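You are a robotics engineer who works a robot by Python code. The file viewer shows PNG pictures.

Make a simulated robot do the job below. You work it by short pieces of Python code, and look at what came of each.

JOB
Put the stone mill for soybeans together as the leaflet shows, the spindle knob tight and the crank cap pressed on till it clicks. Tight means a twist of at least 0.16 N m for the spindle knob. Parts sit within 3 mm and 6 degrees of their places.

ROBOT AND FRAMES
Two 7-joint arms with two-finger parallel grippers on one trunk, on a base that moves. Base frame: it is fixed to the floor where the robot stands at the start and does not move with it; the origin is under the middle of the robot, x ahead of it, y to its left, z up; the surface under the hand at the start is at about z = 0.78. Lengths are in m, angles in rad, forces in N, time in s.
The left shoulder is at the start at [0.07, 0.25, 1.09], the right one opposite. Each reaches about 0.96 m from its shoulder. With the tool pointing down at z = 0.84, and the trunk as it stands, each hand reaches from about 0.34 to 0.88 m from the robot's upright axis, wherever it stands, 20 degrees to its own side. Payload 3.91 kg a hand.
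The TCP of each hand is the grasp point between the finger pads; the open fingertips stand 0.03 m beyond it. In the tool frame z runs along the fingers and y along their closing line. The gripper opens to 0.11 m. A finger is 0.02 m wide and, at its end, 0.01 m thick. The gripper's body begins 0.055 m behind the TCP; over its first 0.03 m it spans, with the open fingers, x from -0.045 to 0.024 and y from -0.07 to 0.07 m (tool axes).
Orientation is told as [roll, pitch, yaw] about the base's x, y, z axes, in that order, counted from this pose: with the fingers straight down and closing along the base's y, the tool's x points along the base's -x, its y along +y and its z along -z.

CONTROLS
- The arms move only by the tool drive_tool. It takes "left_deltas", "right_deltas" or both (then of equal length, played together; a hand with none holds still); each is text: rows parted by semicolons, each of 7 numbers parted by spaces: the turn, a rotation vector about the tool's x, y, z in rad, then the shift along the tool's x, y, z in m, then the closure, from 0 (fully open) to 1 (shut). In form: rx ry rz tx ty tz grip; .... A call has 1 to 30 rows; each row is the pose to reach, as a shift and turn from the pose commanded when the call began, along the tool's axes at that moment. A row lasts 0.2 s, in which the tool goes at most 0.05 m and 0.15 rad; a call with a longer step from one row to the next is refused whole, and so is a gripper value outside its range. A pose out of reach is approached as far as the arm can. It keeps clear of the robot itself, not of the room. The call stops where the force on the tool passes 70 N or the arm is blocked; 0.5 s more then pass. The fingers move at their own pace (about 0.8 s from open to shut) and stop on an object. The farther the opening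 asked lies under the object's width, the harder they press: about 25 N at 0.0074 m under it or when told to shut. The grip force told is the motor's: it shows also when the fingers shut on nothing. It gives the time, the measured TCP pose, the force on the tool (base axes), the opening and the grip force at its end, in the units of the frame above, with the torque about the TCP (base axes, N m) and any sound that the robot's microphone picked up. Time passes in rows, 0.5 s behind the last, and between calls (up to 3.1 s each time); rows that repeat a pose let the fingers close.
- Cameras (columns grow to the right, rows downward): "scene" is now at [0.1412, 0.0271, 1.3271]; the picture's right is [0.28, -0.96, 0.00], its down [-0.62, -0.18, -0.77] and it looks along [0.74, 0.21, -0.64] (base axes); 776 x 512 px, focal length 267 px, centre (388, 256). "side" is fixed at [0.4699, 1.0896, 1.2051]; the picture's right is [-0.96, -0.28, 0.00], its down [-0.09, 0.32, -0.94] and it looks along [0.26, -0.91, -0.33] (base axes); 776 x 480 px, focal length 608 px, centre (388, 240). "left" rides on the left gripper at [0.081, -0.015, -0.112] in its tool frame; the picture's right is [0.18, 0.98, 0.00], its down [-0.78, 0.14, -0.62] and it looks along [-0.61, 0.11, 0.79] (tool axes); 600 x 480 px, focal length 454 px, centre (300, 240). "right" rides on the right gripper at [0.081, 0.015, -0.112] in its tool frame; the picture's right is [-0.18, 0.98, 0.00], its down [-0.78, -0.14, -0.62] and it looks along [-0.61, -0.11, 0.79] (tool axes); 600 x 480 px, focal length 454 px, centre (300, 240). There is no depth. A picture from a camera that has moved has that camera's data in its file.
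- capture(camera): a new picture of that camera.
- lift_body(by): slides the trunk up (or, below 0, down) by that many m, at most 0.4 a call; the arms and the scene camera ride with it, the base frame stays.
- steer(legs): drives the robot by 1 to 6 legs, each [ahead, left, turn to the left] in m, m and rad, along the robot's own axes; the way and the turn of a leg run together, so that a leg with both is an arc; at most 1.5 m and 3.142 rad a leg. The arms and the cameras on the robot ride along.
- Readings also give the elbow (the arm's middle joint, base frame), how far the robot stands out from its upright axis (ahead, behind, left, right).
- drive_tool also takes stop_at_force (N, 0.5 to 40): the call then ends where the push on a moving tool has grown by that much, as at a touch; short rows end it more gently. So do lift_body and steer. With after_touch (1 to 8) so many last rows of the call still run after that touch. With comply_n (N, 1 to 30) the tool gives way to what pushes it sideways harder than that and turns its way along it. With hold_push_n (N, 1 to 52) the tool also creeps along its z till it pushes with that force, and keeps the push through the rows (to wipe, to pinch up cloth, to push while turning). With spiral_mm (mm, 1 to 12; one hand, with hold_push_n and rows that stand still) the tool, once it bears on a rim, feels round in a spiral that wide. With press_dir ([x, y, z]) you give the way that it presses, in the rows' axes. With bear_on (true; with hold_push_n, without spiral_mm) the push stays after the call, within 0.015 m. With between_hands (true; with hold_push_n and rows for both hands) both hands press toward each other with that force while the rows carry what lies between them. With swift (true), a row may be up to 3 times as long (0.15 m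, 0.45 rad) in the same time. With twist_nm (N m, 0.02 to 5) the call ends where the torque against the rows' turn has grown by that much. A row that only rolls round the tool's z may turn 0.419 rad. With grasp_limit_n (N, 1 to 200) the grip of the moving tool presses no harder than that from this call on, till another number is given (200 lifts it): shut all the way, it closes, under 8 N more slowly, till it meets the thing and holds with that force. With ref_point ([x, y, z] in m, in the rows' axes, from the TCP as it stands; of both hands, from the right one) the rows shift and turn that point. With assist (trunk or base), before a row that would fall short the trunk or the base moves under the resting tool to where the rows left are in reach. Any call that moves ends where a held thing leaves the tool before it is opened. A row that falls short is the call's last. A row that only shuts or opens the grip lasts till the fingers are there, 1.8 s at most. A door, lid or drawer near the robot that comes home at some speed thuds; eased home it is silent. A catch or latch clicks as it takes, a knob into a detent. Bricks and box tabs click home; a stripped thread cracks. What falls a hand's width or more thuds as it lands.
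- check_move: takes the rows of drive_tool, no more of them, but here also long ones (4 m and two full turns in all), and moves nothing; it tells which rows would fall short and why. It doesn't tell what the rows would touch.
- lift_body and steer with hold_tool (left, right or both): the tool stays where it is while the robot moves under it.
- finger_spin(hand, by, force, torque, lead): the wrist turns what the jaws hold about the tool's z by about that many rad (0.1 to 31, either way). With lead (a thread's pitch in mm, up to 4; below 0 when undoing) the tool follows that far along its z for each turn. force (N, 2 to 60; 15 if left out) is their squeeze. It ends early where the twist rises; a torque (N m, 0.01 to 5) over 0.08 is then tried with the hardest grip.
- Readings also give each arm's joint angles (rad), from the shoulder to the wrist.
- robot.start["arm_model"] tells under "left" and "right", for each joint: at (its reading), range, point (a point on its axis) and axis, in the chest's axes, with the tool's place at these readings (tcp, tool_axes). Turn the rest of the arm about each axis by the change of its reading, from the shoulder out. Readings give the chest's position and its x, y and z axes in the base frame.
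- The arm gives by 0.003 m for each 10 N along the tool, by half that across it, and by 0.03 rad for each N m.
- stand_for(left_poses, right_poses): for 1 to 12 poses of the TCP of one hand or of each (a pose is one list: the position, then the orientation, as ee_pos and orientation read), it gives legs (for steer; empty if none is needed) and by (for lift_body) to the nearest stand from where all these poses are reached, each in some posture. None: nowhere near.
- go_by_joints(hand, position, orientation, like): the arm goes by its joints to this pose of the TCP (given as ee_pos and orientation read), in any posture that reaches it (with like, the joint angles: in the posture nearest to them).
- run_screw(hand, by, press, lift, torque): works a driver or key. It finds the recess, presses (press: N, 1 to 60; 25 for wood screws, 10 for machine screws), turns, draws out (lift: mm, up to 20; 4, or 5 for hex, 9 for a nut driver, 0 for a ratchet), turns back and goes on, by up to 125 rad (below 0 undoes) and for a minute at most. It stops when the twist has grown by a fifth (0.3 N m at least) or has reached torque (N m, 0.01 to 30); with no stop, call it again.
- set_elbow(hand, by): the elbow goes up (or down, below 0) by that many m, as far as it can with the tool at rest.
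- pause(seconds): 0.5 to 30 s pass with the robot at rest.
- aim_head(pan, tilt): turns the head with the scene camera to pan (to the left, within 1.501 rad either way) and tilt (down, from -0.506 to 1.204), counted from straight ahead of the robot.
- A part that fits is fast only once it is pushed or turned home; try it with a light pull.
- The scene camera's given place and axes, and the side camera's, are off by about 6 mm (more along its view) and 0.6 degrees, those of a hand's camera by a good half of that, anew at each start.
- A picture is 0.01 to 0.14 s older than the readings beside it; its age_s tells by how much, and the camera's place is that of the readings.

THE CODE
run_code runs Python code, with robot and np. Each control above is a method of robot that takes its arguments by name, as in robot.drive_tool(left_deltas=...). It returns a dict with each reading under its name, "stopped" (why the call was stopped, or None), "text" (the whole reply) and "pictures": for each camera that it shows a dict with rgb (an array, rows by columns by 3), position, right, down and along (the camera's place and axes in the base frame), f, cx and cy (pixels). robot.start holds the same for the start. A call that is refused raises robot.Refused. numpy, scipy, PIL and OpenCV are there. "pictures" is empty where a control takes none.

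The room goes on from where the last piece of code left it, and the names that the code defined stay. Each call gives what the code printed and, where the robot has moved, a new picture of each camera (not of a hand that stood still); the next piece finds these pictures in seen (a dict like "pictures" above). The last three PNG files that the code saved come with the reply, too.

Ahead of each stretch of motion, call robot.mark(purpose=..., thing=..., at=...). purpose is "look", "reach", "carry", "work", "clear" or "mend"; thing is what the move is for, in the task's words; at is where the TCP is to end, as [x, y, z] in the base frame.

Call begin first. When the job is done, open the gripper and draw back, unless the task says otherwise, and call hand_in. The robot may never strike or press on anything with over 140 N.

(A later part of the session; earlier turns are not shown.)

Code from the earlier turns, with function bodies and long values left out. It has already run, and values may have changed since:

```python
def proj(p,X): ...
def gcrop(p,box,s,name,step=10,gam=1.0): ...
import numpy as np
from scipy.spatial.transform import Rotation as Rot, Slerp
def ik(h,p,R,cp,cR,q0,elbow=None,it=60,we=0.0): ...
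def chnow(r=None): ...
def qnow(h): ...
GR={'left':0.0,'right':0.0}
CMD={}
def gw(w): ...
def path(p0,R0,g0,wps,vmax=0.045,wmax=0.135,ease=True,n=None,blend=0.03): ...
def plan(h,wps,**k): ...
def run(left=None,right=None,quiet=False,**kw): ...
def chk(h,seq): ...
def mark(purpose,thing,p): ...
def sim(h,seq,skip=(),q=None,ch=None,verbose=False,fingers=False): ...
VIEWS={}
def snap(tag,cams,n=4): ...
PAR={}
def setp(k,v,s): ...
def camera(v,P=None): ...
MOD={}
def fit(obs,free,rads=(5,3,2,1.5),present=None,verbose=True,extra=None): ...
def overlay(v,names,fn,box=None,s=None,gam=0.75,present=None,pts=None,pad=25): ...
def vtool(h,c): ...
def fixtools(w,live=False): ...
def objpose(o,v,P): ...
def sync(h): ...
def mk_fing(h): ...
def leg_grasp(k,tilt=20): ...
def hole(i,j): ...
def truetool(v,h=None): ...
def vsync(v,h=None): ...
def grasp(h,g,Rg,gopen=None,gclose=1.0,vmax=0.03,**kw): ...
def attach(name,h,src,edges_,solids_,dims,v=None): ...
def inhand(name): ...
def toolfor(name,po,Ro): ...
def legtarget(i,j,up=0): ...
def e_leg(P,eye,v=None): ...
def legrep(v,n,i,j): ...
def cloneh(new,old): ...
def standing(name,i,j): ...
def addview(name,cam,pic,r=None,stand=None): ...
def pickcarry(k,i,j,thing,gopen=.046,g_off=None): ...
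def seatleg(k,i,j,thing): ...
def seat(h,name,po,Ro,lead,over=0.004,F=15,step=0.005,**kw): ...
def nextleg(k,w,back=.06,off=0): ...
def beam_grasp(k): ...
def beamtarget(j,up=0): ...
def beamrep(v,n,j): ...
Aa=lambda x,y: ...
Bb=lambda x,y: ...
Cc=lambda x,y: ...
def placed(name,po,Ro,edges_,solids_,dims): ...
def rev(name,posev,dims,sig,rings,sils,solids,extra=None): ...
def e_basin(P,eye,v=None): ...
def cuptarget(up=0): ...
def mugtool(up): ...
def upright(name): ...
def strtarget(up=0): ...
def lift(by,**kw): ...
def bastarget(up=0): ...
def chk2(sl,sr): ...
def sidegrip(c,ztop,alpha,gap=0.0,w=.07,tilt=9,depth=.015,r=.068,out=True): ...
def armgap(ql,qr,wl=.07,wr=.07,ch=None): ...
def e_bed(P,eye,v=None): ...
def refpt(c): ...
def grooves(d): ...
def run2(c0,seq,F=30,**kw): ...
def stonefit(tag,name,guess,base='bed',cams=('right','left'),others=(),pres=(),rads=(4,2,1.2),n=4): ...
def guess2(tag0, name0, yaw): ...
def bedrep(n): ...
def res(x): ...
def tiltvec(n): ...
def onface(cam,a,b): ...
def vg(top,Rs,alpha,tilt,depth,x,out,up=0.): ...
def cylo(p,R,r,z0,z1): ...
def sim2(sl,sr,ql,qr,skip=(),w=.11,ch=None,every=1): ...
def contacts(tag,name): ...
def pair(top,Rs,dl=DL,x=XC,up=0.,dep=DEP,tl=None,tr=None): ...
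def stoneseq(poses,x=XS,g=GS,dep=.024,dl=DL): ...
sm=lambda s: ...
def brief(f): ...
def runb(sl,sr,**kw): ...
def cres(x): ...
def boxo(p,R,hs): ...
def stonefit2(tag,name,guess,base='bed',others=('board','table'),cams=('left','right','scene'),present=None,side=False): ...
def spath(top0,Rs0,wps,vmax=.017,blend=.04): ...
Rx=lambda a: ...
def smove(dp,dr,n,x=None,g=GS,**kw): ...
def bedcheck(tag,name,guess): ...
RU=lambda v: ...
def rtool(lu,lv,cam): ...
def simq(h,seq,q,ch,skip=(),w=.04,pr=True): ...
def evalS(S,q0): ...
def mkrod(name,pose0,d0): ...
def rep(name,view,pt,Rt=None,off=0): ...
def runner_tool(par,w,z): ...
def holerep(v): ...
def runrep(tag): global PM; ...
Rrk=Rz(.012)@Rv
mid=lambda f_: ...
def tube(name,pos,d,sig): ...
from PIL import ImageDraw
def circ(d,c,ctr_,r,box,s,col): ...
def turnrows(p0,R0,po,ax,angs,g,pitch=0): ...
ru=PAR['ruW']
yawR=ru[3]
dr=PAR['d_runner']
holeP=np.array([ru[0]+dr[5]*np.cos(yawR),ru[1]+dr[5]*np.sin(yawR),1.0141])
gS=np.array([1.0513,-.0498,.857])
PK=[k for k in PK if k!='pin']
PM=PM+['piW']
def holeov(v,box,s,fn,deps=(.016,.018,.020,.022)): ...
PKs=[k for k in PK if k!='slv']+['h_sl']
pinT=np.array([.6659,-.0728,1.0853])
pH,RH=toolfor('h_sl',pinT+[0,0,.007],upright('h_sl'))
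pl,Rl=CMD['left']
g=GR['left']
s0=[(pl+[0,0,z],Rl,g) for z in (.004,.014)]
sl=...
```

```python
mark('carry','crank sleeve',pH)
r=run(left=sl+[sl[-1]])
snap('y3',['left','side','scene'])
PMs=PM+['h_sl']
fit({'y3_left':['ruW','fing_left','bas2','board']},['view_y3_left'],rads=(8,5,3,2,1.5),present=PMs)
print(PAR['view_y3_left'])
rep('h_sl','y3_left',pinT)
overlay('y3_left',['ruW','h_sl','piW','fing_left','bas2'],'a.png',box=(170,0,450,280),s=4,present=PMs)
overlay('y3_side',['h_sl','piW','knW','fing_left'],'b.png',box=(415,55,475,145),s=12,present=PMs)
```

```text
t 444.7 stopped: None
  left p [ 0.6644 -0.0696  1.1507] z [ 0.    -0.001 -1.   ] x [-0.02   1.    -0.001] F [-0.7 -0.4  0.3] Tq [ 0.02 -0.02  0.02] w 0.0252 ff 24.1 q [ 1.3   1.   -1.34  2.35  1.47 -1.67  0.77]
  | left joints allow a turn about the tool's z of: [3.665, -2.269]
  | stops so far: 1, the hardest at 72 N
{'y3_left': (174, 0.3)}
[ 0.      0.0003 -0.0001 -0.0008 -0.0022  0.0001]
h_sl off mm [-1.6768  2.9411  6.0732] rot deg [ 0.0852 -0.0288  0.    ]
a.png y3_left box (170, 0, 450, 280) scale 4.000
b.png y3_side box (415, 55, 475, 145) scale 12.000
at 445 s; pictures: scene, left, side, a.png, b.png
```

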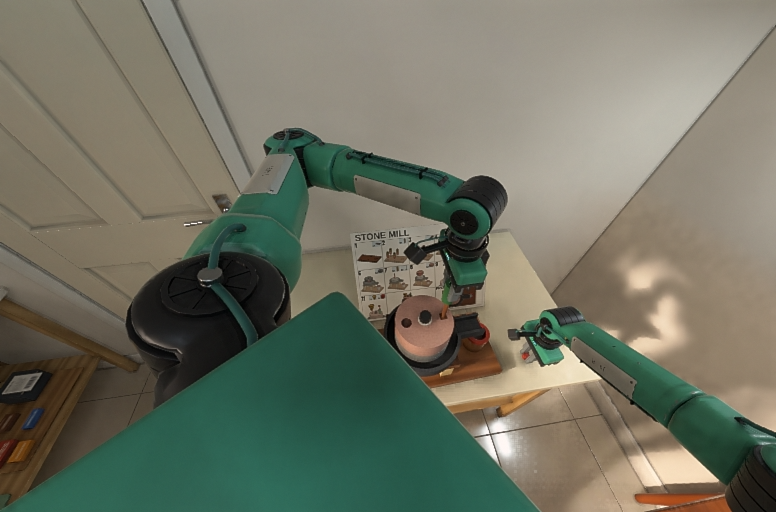

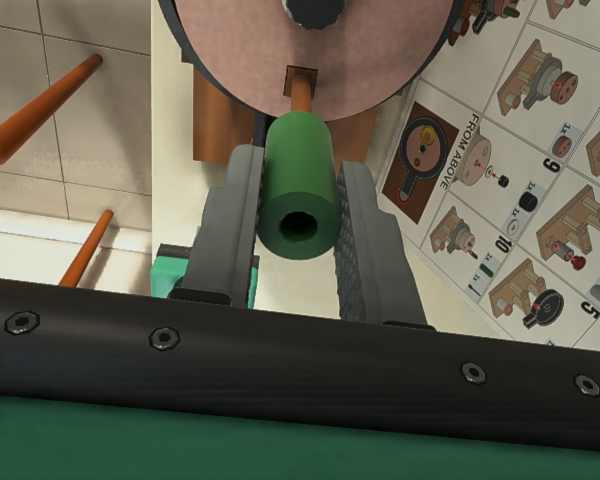

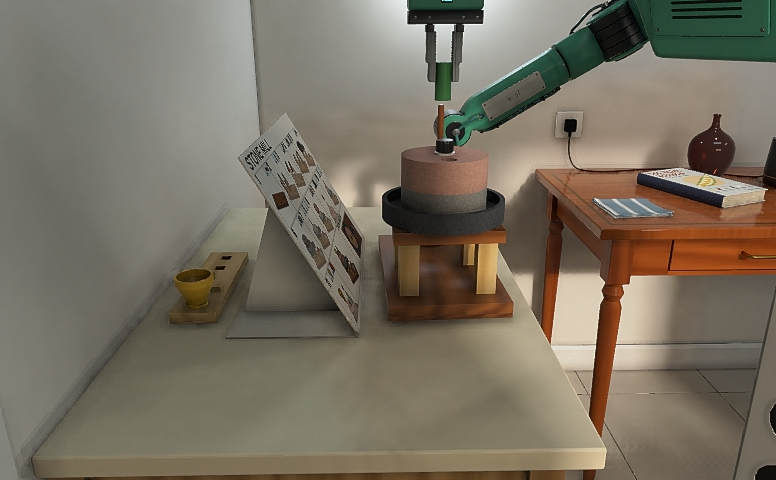

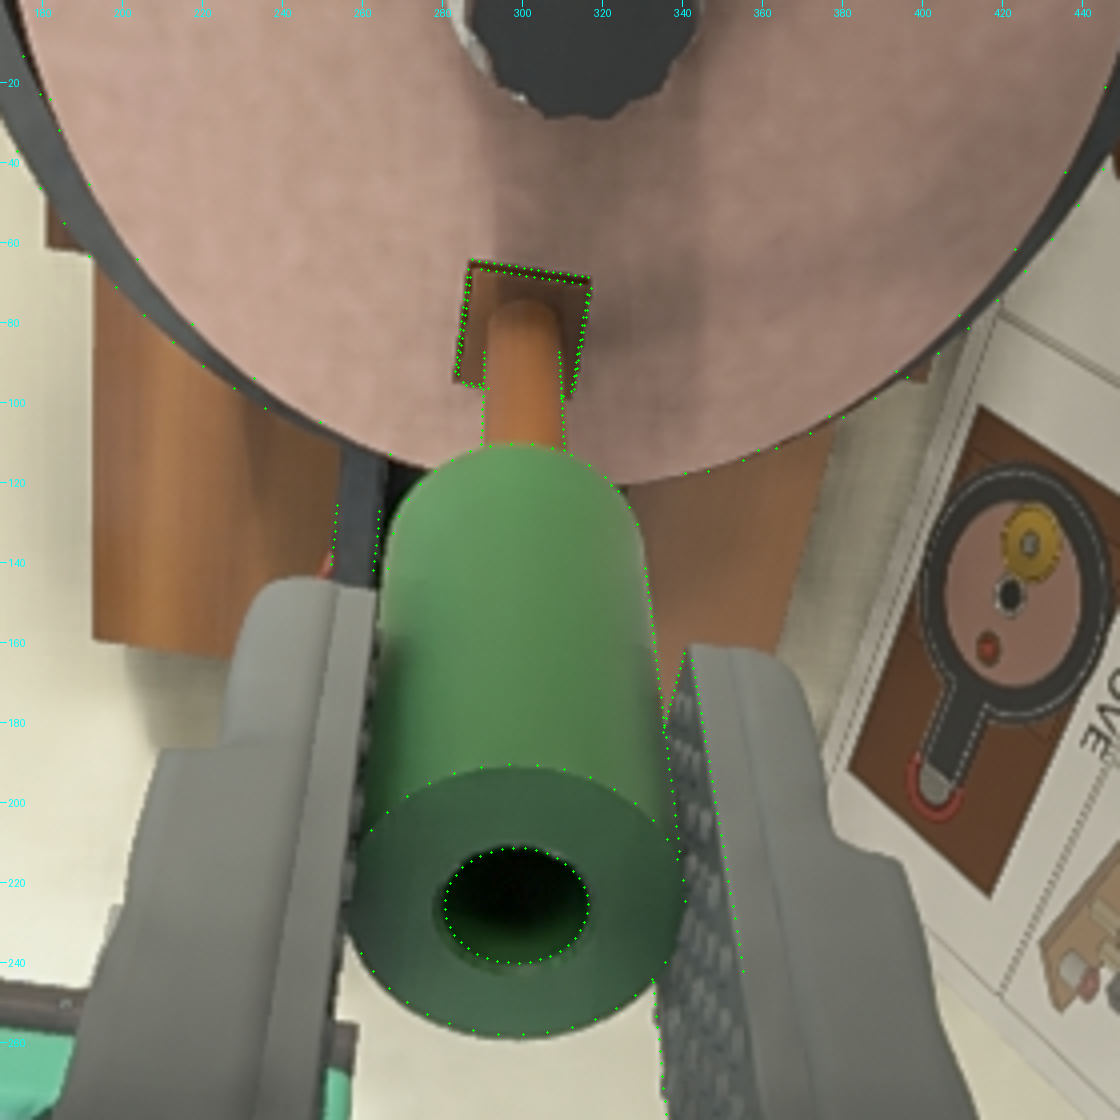

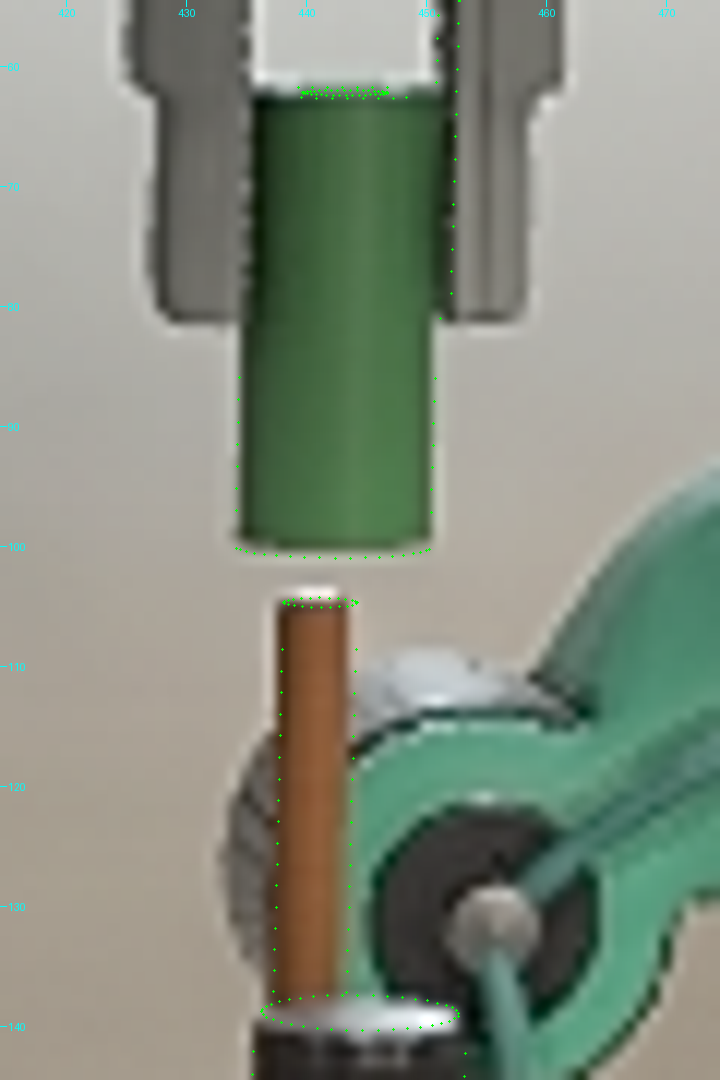

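```python
vsync('y3_left')
pinT=np.array([.6663,-.0728,1.0853])
Ro=upright('h_sl');p,R=toolfor('h_sl',pinT,Ro);g=GR['left']
zs=[.005,.003,.001,-.002,-.005,-.009]+list(np.arange(-.014,-.066,-.005))+[-.067,-.069,-.071,-.073]
sl=[(p+[-.0005*min(1,max(0,-z)/.06),0,z],R,g) for z in zs]
mark('carry','crank sleeve',p-[0,0,.069])
r=run(left=sl,stop_at_force=6)
snap('y4',['left','side'])
fit({'y4_left':['ruW','fing_left','bas2','board']},['view_y4_left'],rads=(8,5,3,2,1.5),present=PMs)
rep('h_sl','y4_left',PAR['piW'][:3])
overlay('y4_left',['ruW','h_sl','piW','fing_left','bas2'],'a.png',box=(170,0,450,280),s=4,present=PMs)
gcrop(VIEWS['y4_side'],(415,85,475,165),12,'b.png')
```

```text
vsync left [-1.7066  2.8537 -0.9266] [ 0.0015 -0.0005  0.0011]
t 449.5 stopped: stopped in row 21 (left hand): the force on the tool changed by as much as was asked; the commanded pose now lies on the row's line, as far along as the tool got
  left p [ 0.6671 -0.0734  1.0736] z [-0.007 -0.006 -1.   ] x [-0.019  1.    -0.006] F [-1.   0.5 -0.2] Tq [0.04 0.06 0.  ] w 0.0252 ff 23.9 q [ 1.16  0.99 -1.43  2.3   1.27 -1.56  0.73]
  | left joints allow a turn about the tool's z of: [3.665, -2.269]
  | stops so far: 1, the hardest at 72 N
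  | stopped in row 21 (left hand): the force on the tool changed by as much as was asked; the commanded pose now lies on the row's line, as far along as the tool got
{'y4_left': (82, 0.41)}
h_sl off mm [ 0.8879 -1.8016 -1.302 ] rot deg [-0.2205  0.1876  0.    ]
a.png y4_left box (170, 0, 450, 280) scale 4.000
at 450 s; pictures: scene, left, side, a.png, b.png
```

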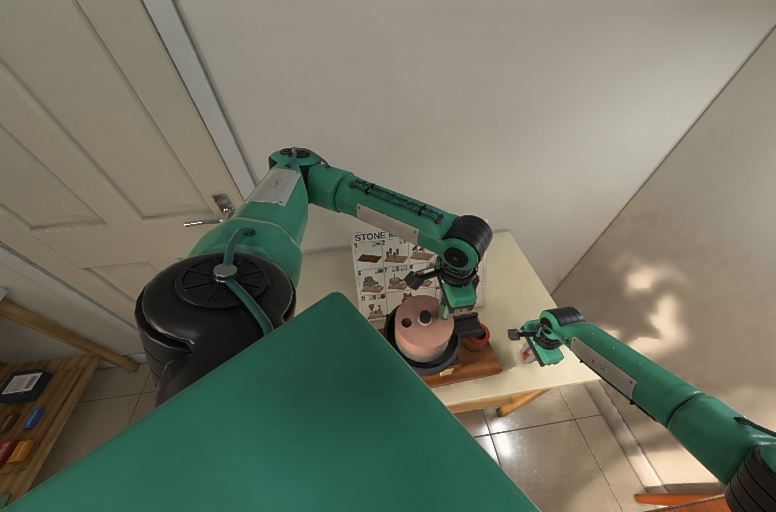

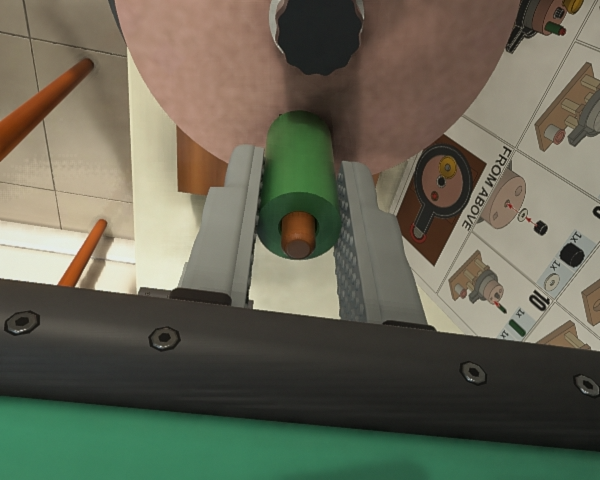

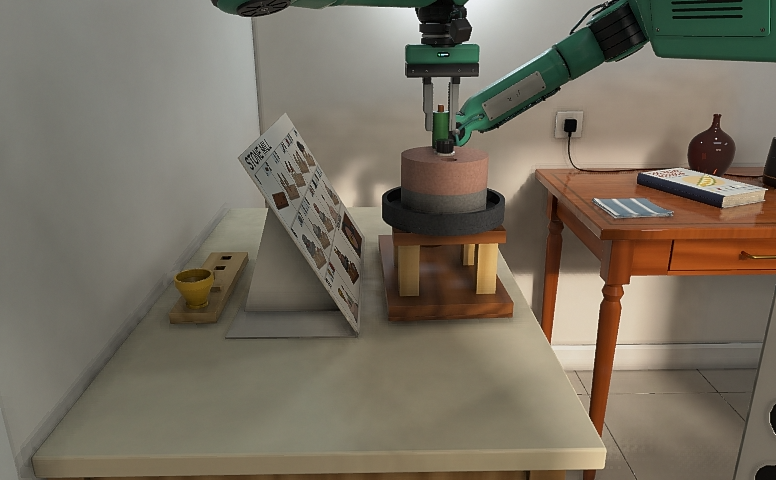

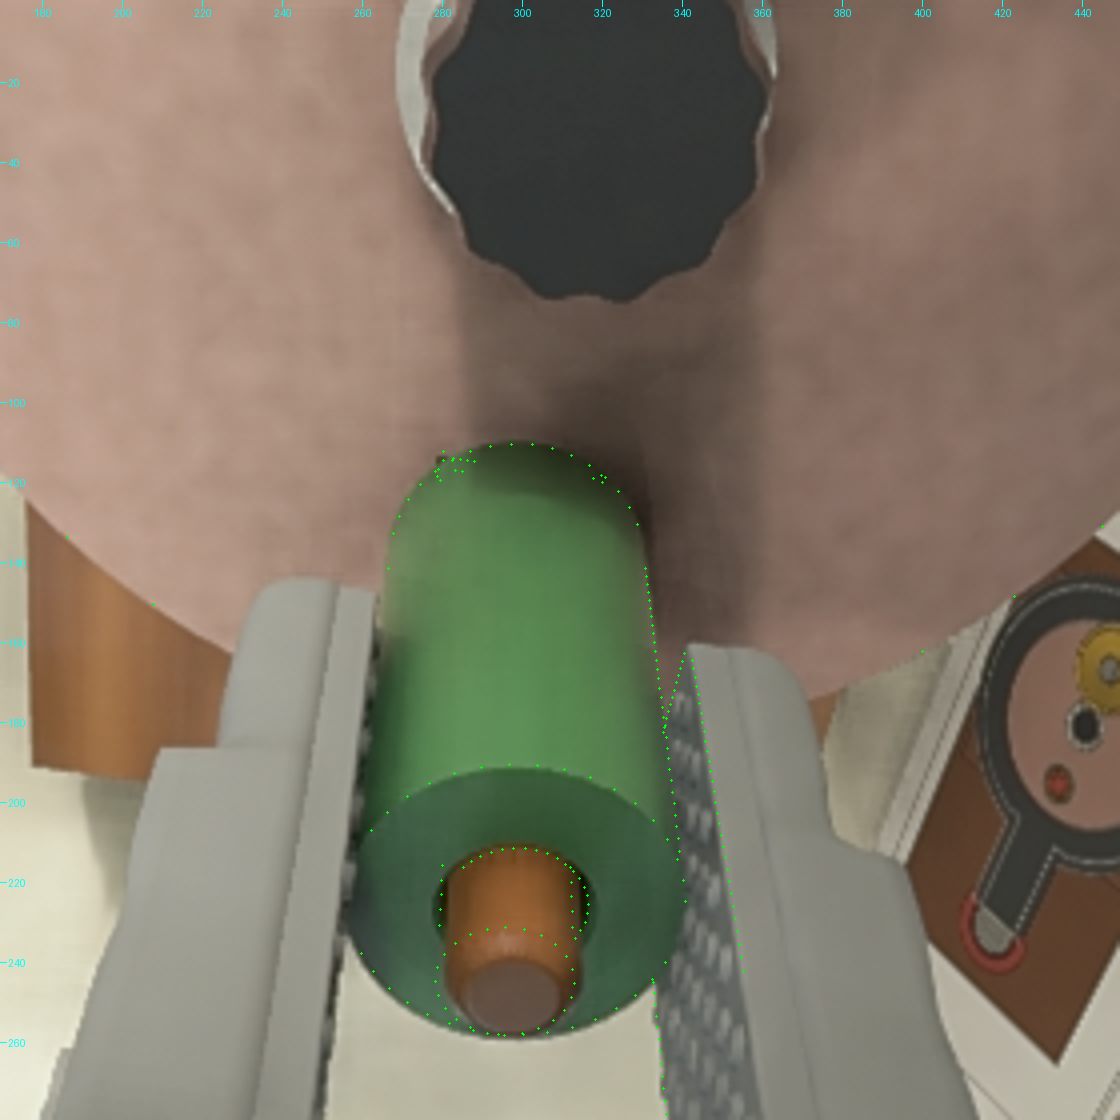

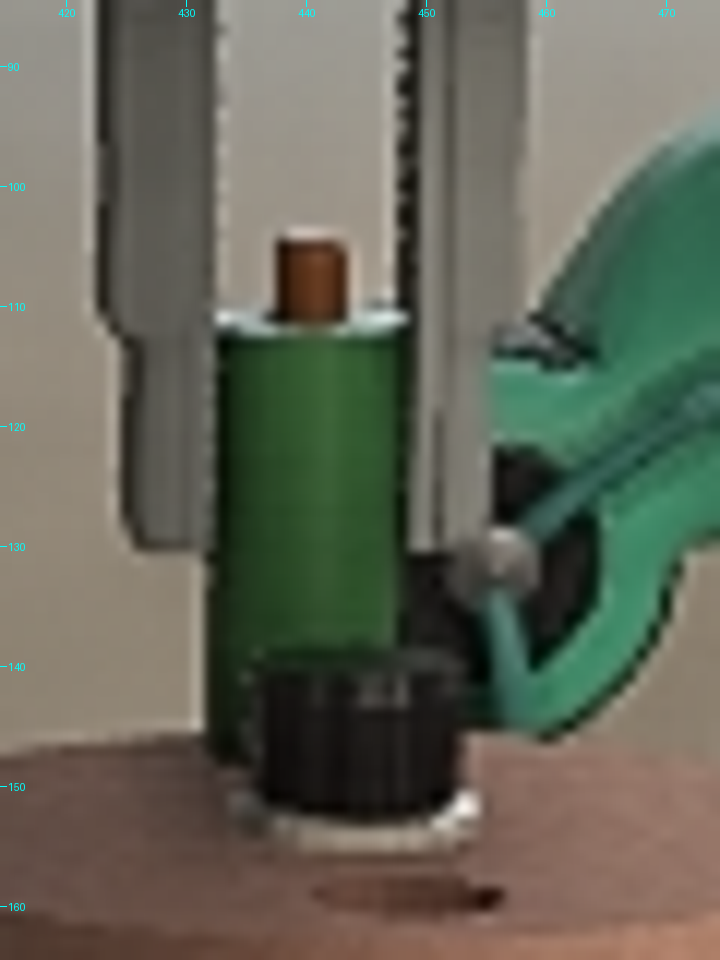

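```python
gcrop(VIEWS['w4_right'],(0,0,120,130),8,'a.png')
gcrop(VIEWS['y4_side'],(300,230,370,340),9,'b.png')
gcrop(robot.start['pictures']['scene'],(330,120,640,330),4,'c.png')
print([k for k in VIEWS if 'scene' in k][:12])
```

```text
['s0_scene', 's1_scene', 'a1_scene', 'b1_scene', 'c1_scene', 'd1_scene', 'b2_scene', 'a3_scene', 'b3_scene', 'a4_scene', 'b4_scene', 'f1_scene']
at 450 s; pictures: a.png, b.png, c.png
```

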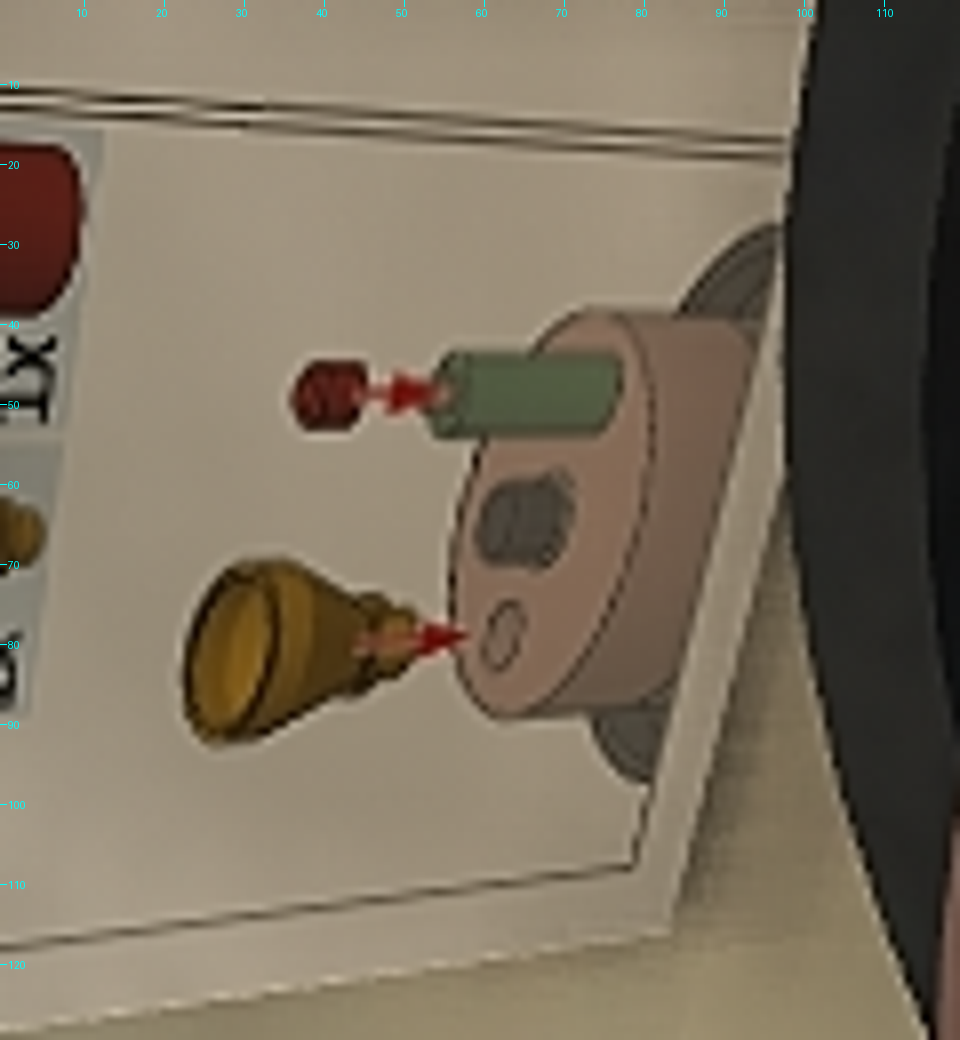

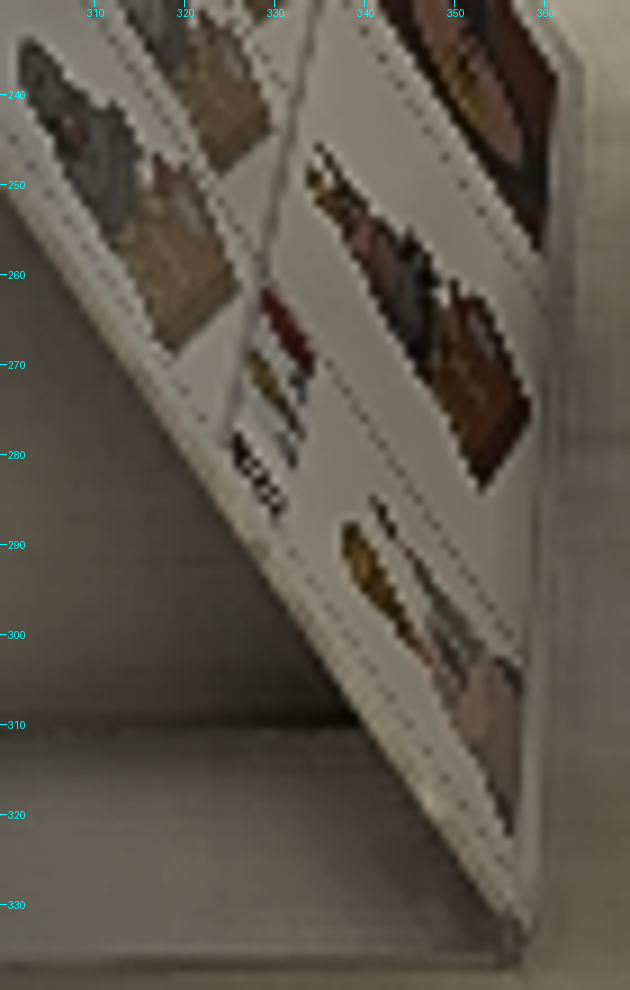

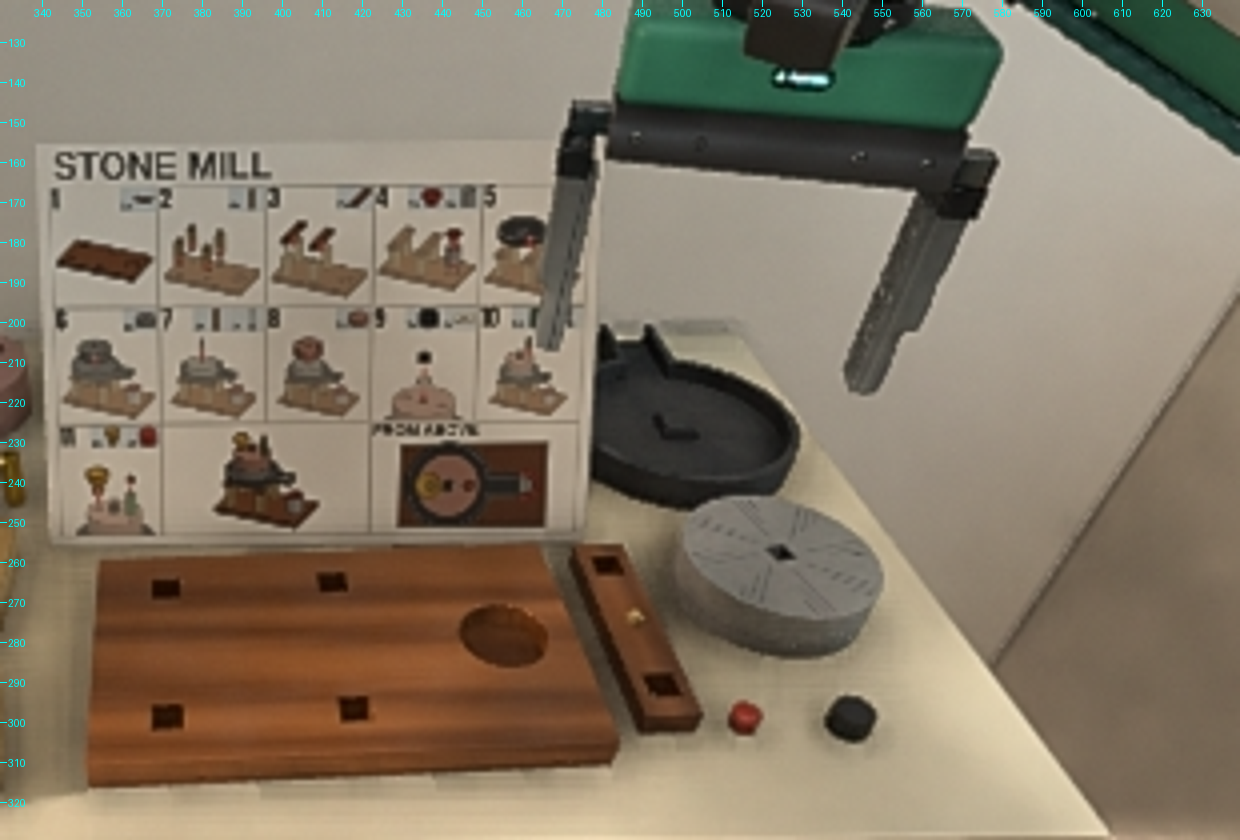

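```python
holeF=np.array([ru[0]-dr[3]*np.cos(yawR),ru[1]-dr[3]*np.sin(yawR),1.0141]);print(holeF,PAR['hop'],PAR['d_hop'])
ql=qnow('left');ch=chnow()
for lv in (0,-6,-10,-14):
    R=rtool(0,lv,1)
    for dz in (0,.02,.06):
        tip=holeF+[0,0,.043+dz]            # middle of the band
        p=tip-R[:,2]*.017
        q,e=ik('left',p,R,*ch,ql)[:2];print(lv,dz,np.round(q,2),np.round(np.max(e),4))
print(robot.start['arm_model']['left'])
```

```text
[0.661  0.0161 1.0141] [1.0501 0.0503 0.7976] [0.0289 0.0488 0.0254 0.0375 0.016  0.0044 0.0137]
0 0 [ 1.1   1.21 -1.45  2.49  1.21 -1.51  0.71] 0.0
0 0.02 [ 1.14  1.22 -1.42  2.51  1.27 -1.54  0.72] 0.0001
0 0.06 [ 1.09  1.2  -1.22  2.51  1.41 -1.65  0.7 ] 0.0076
-6 0 [ 1.12  1.15 -1.46  2.45  1.29 -1.6   0.72] 0.0001
-6 0.02 [ 1.16  1.15 -1.43  2.47  1.35 -1.63  0.73] 0.0001
-6 0.06 [ 1.24  1.16 -1.37  2.49  1.48 -1.69  0.74] 0.0
-10 0 [ 1.14  1.11 -1.47  2.41  1.35 -1.65  0.73] 0.0001
-10 0.02 [ 1.17  1.12 -1.44  2.43  1.4  -1.68  0.74] 0.0
-10 0.06 [ 1.25  1.12 -1.38  2.46  1.52 -1.74  0.75] 0.0001
-14 0 [ 1.15  1.07 -1.48  2.38  1.39 -1.71  0.73] 0.0001
-14 0.02 [ 1.18  1.08 -1.45  2.4   1.45 -1.73  0.74] 0.0001
-14 0.06 [ 1.26  1.08 -1.39  2.42  1.57 -1.79  0.77] 0.0
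{'at': [1.95285, 1.2137, -1.47149, 1.63729, 1.74603, -2.01306, 0.46967], 'range': [[-1.15192, 2.96706], [-0.40143, 2.56563], [-2.56563, 2.56563], [0.03491, 2.51327], [-2.86234, 2.86234], [-2.00713, 2.00713], [-3.00197, 3.00197]], 'point': [[0.0658, 0.1727, 0.0009], [0.0658, 0.2483, 0.001], [0.1047, 0.3607, 0.0169], [0.2119, 0.616, 0.063], [0.3145, 0.5857, 0.1175], [0.5166, 0.4826, 0.2263], [0.5169, 0.4827, 0.1713]], 'axis': [[0.0, -1.0, -0.0015], [-0.3764, -0.0014, 0.9265], [-0.3239, -0.9367, -0.133], [0.4607, -0.0333, -0.8869], [-0.803, 0.41, -0.4325], [-0.4526, -0.8917, -0.0049], [-0.0067, -0.0021, 1.0]], 'slides': [False, False, False, False, False, False, False], 'tcp': [0.5178, 0.483, 0.0363], 'tool_axes': [[-1.0, 0.0, -0.0067], [0.0, 1.0, 0.0021], [0.0067, 0.0021, -1.0]]}
at 450 s; pictures: none, as the robot has not moved
```

```python
snap('z0',['right'])
PC=['cap','fing_right']
fit({'z0_right':['cap','fing_right']},['view_z0_right'],rads=(6,3,2,1.5),present=PC)
vsync('z0_right')
attach('h_ca','right','cap',MOD['cap']['edges'],MOD['cap']['solids'],['d_cap'],v='z0_right');print(inhand('h_ca'))
overlay('z0_right',['h_ca','fing_right'],'a.png',box=(240,130,360,240),s=8,present=['h_ca','fing_right'])
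vsync('y4_left');pl,Rl=CMD['left']
Rh=rtool(0,-10,1);Rh=Rot.from_rotvec([0,0,.03]).as_matrix()@Rh
gH=PAR['hop']+[0,0,.043]-Rh[:,2]*.017
s0=[(pl,Rl,gw(.03)),(pl,Rl,gw(.04))]
sl=s0+path(pl,Rl,gw(.04),[(pl+[0,0,.09],Rl,gw(.046)),(np.array([.87,-.01,1.15]),Rh,gw(.07)),(np.array([1.047,gH[1],1.125]),Rh,gw(.078)),(gH+[0,0,.06],Rh,gw(.078)),(gH+[0,0,.003],Rh,gw(.078))],blend=.04)
pr,Rr=CMD['right'];g=GR['right']
pinT=np.array([.6664,-.0733,1.0853])
pC,RC=toolfor('h_ca',pinT+[0,0,.007],upright('h_ca'))
sr=[(pr,Rr,g)]*2+plan('right',[(pr+[0,0,.12],Rr,g),(np.array([.62,-.31,1.12]),RC,g),(pC+[-.004,-.025,.022],RC,g),(pC,RC,g)],n=len(sl)-2,blend=.05)
print(len(sl),len(sr),pC,gH)
sim2(sl,sr,qnow('left'),qnow('right'),skip=('cap','pin','sleeve','table'),w=.078)
sim('left',sl[5:],skip=('pin','sleeve'),fingers=True)
t=chk2(sl,sr)
for s in sr[-5:]: print((s[0]-pC)*1000)
```

```text
{'z0_right': (120, 0.19)}
vsync right [-0.338   0.1317  0.6652] [0.0022 0.0011 0.0005]
(array([ 0.    , -0.0001,  0.0321]), array([[-0.0334,  0.9994,  0.0029],
       [ 0.9994,  0.0334,  0.0013],
       [ 0.0012,  0.0029, -1.    ]]))
a.png z0_right box (240, 130, 360, 240) scale 8.000
21 21 [ 0.6664 -0.0734  1.1244] [1.0502 0.0473 0.8573]
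L (0.008, 'hopper', 'fing', 19) R (0.0372, 'cup', 'cam', 0) gap (0.159, 'upper', 'cam', 20) ik 0.0002 [ 0.94  1.08 -1.5   1.14  1.41 -1.16 -0.44] [ 1.59 -0.23 -1.72  1.52 -1.54  1.41 -0.86]
sim left rows 16 worst (0.008, 'hopper', 'fing', 14) ikerr 0.0002 q [ 0.94  1.08 -1.5   1.14  1.42 -1.16 -0.44]
check2: every row is in reach
[-16.9767 -89.701   13.9355]
[-10.7126 -58.1123  16.1046]
[ -4.8125 -27.6162  14.5471]
[-1.2991 -8.1195  7.1451]
[0. 0. 0.]
at 450 s; pictures: scene, side, a.png
```

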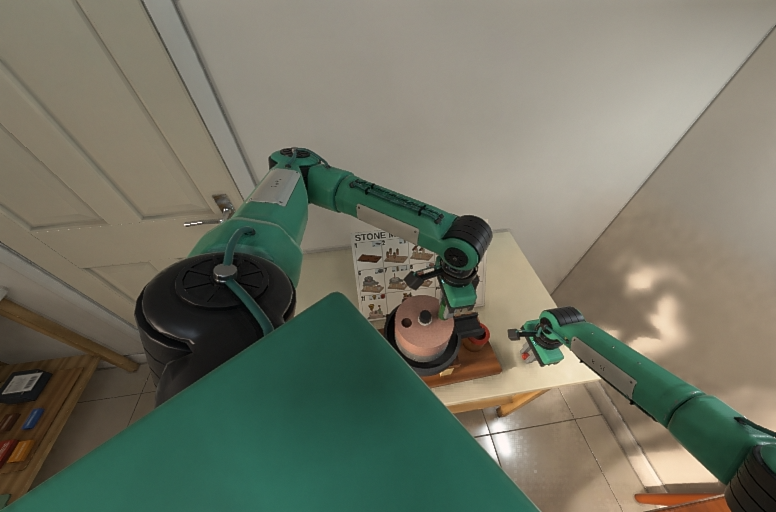

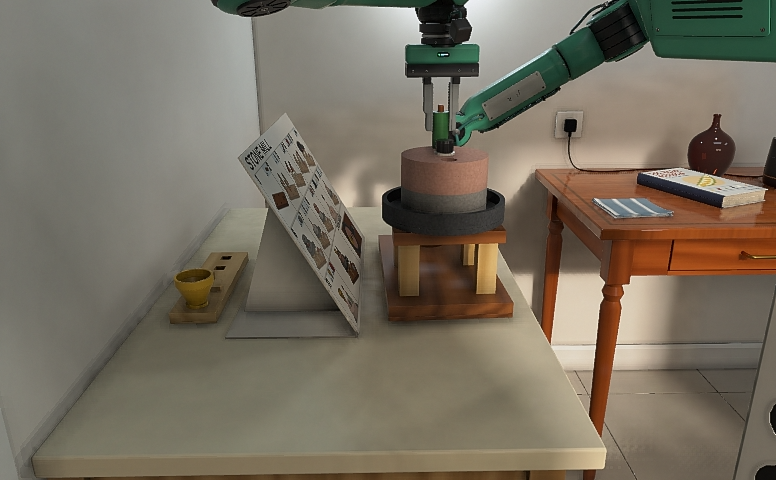

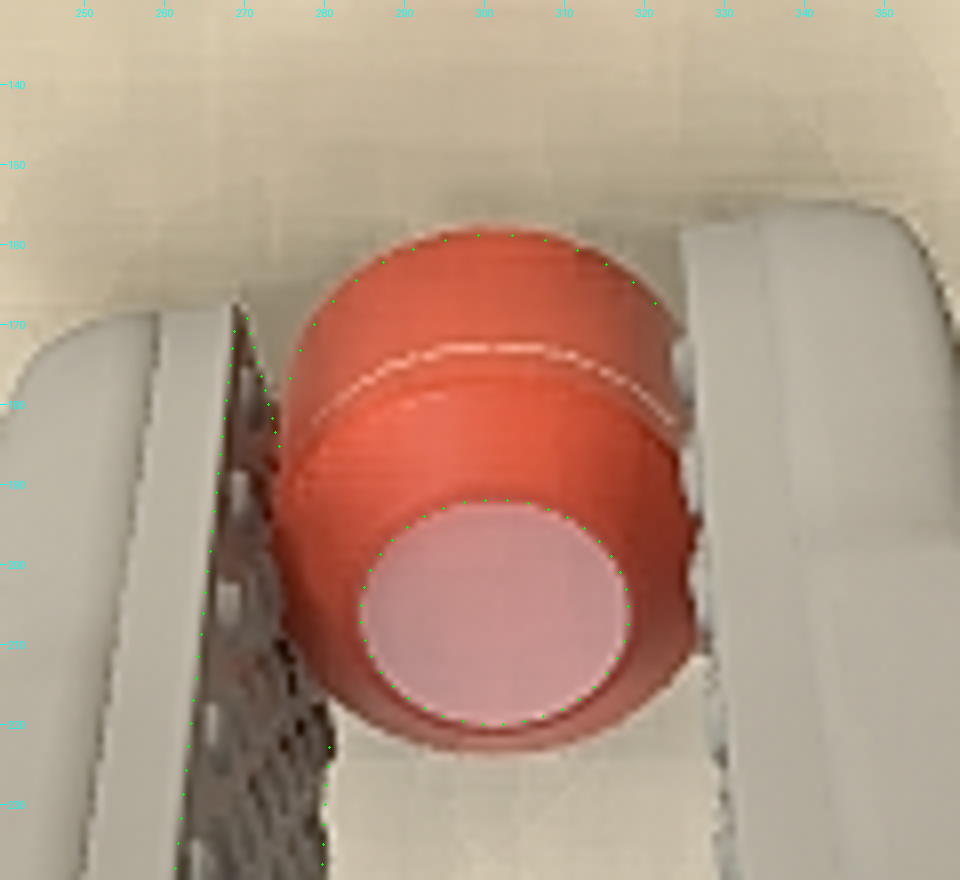

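```python
mark('carry','crank cap',pC)
r=run(left=sl+[sl[-1]],right=sr+[sr[-1]])
snap('z1',['left','right','side','scene'])
setp('slW',[.6664,-.0735,1.0146],[.001,.001,.001]);MOD['slW']=dict(MOD['slv'],pose='slW');PM=PM+['slW']
PMc=PM+['h_ca']
fit({'z1_right':['ruW','fing_right','bas2','board']},['view_z1_right'],rads=(8,5,3,2,1.5),present=PMc)
print(PAR['view_z1_right'])
fit({'z1_right':['slW']},['slW'],rads=(5,3,2,1.5),present=PMc)
rep('h_ca','z1_right',pinT)
overlay('z1_right',['ruW','h_ca','slW','piW','fing_right','bas2'],'a.png',box=(170,0,450,280),s=4,present=PMc)
overlay('z1_side',['h_ca','piW','slW','knW','fing_right'],'b.png',box=(415,70,475,150),s=12,present=PMc)
gcrop(VIEWS['z1_right'],(250,110,350,240),9,'c.png',gam=.7)
```

```text
t 454.4 stopped: None
  left p [1.0511 0.0496 0.8624] z [-0.001  0.175 -0.985] x [-0.029  0.984  0.175] F [0.1 0.3 0.4] Tq [ 0.01  0.01 -0.04] w 0.0784 ff 0.0 q [ 0.94  1.11 -1.49  1.18  1.4  -1.17 -0.42]
  right p [ 0.6665 -0.0729  1.1253] z [ 0.001  0.002 -1.   ] x [-0.034  0.999  0.002] F [-0.  -0.1  0.2] Tq [0.   0.   0.02] w 0.0177 ff 24.4 q [ 1.6  -0.22 -1.72  1.54 -1.54  1.42 -0.84]
  | left joints allow a turn about the tool's z of: [2.443, -3.316]
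  | right joints allow a turn about the tool's z of: [3.84, -2.094]
  | stops so far: 1, the hardest at 72 N
{'z1_right': (138, 0.24)}
[ 0.      0.      0.0004 -0.0009 -0.0006  0.0007]
slW [ 0.6662 -0.0737  1.0154] +- [0.1 0.3 0.7]
{'z1_right': (92, 0.24)}
h_ca off mm [-0.1606 -0.2547  7.5986] rot deg [-0.0172 -0.0505  0.    ]
a.png z1_right box (170, 0, 450, 280) scale 4.000
b.png z1_side box (415, 70, 475, 150) scale 12.000
at 454 s; pictures: scene, right, left, side, a.png, b.png, c.png
```

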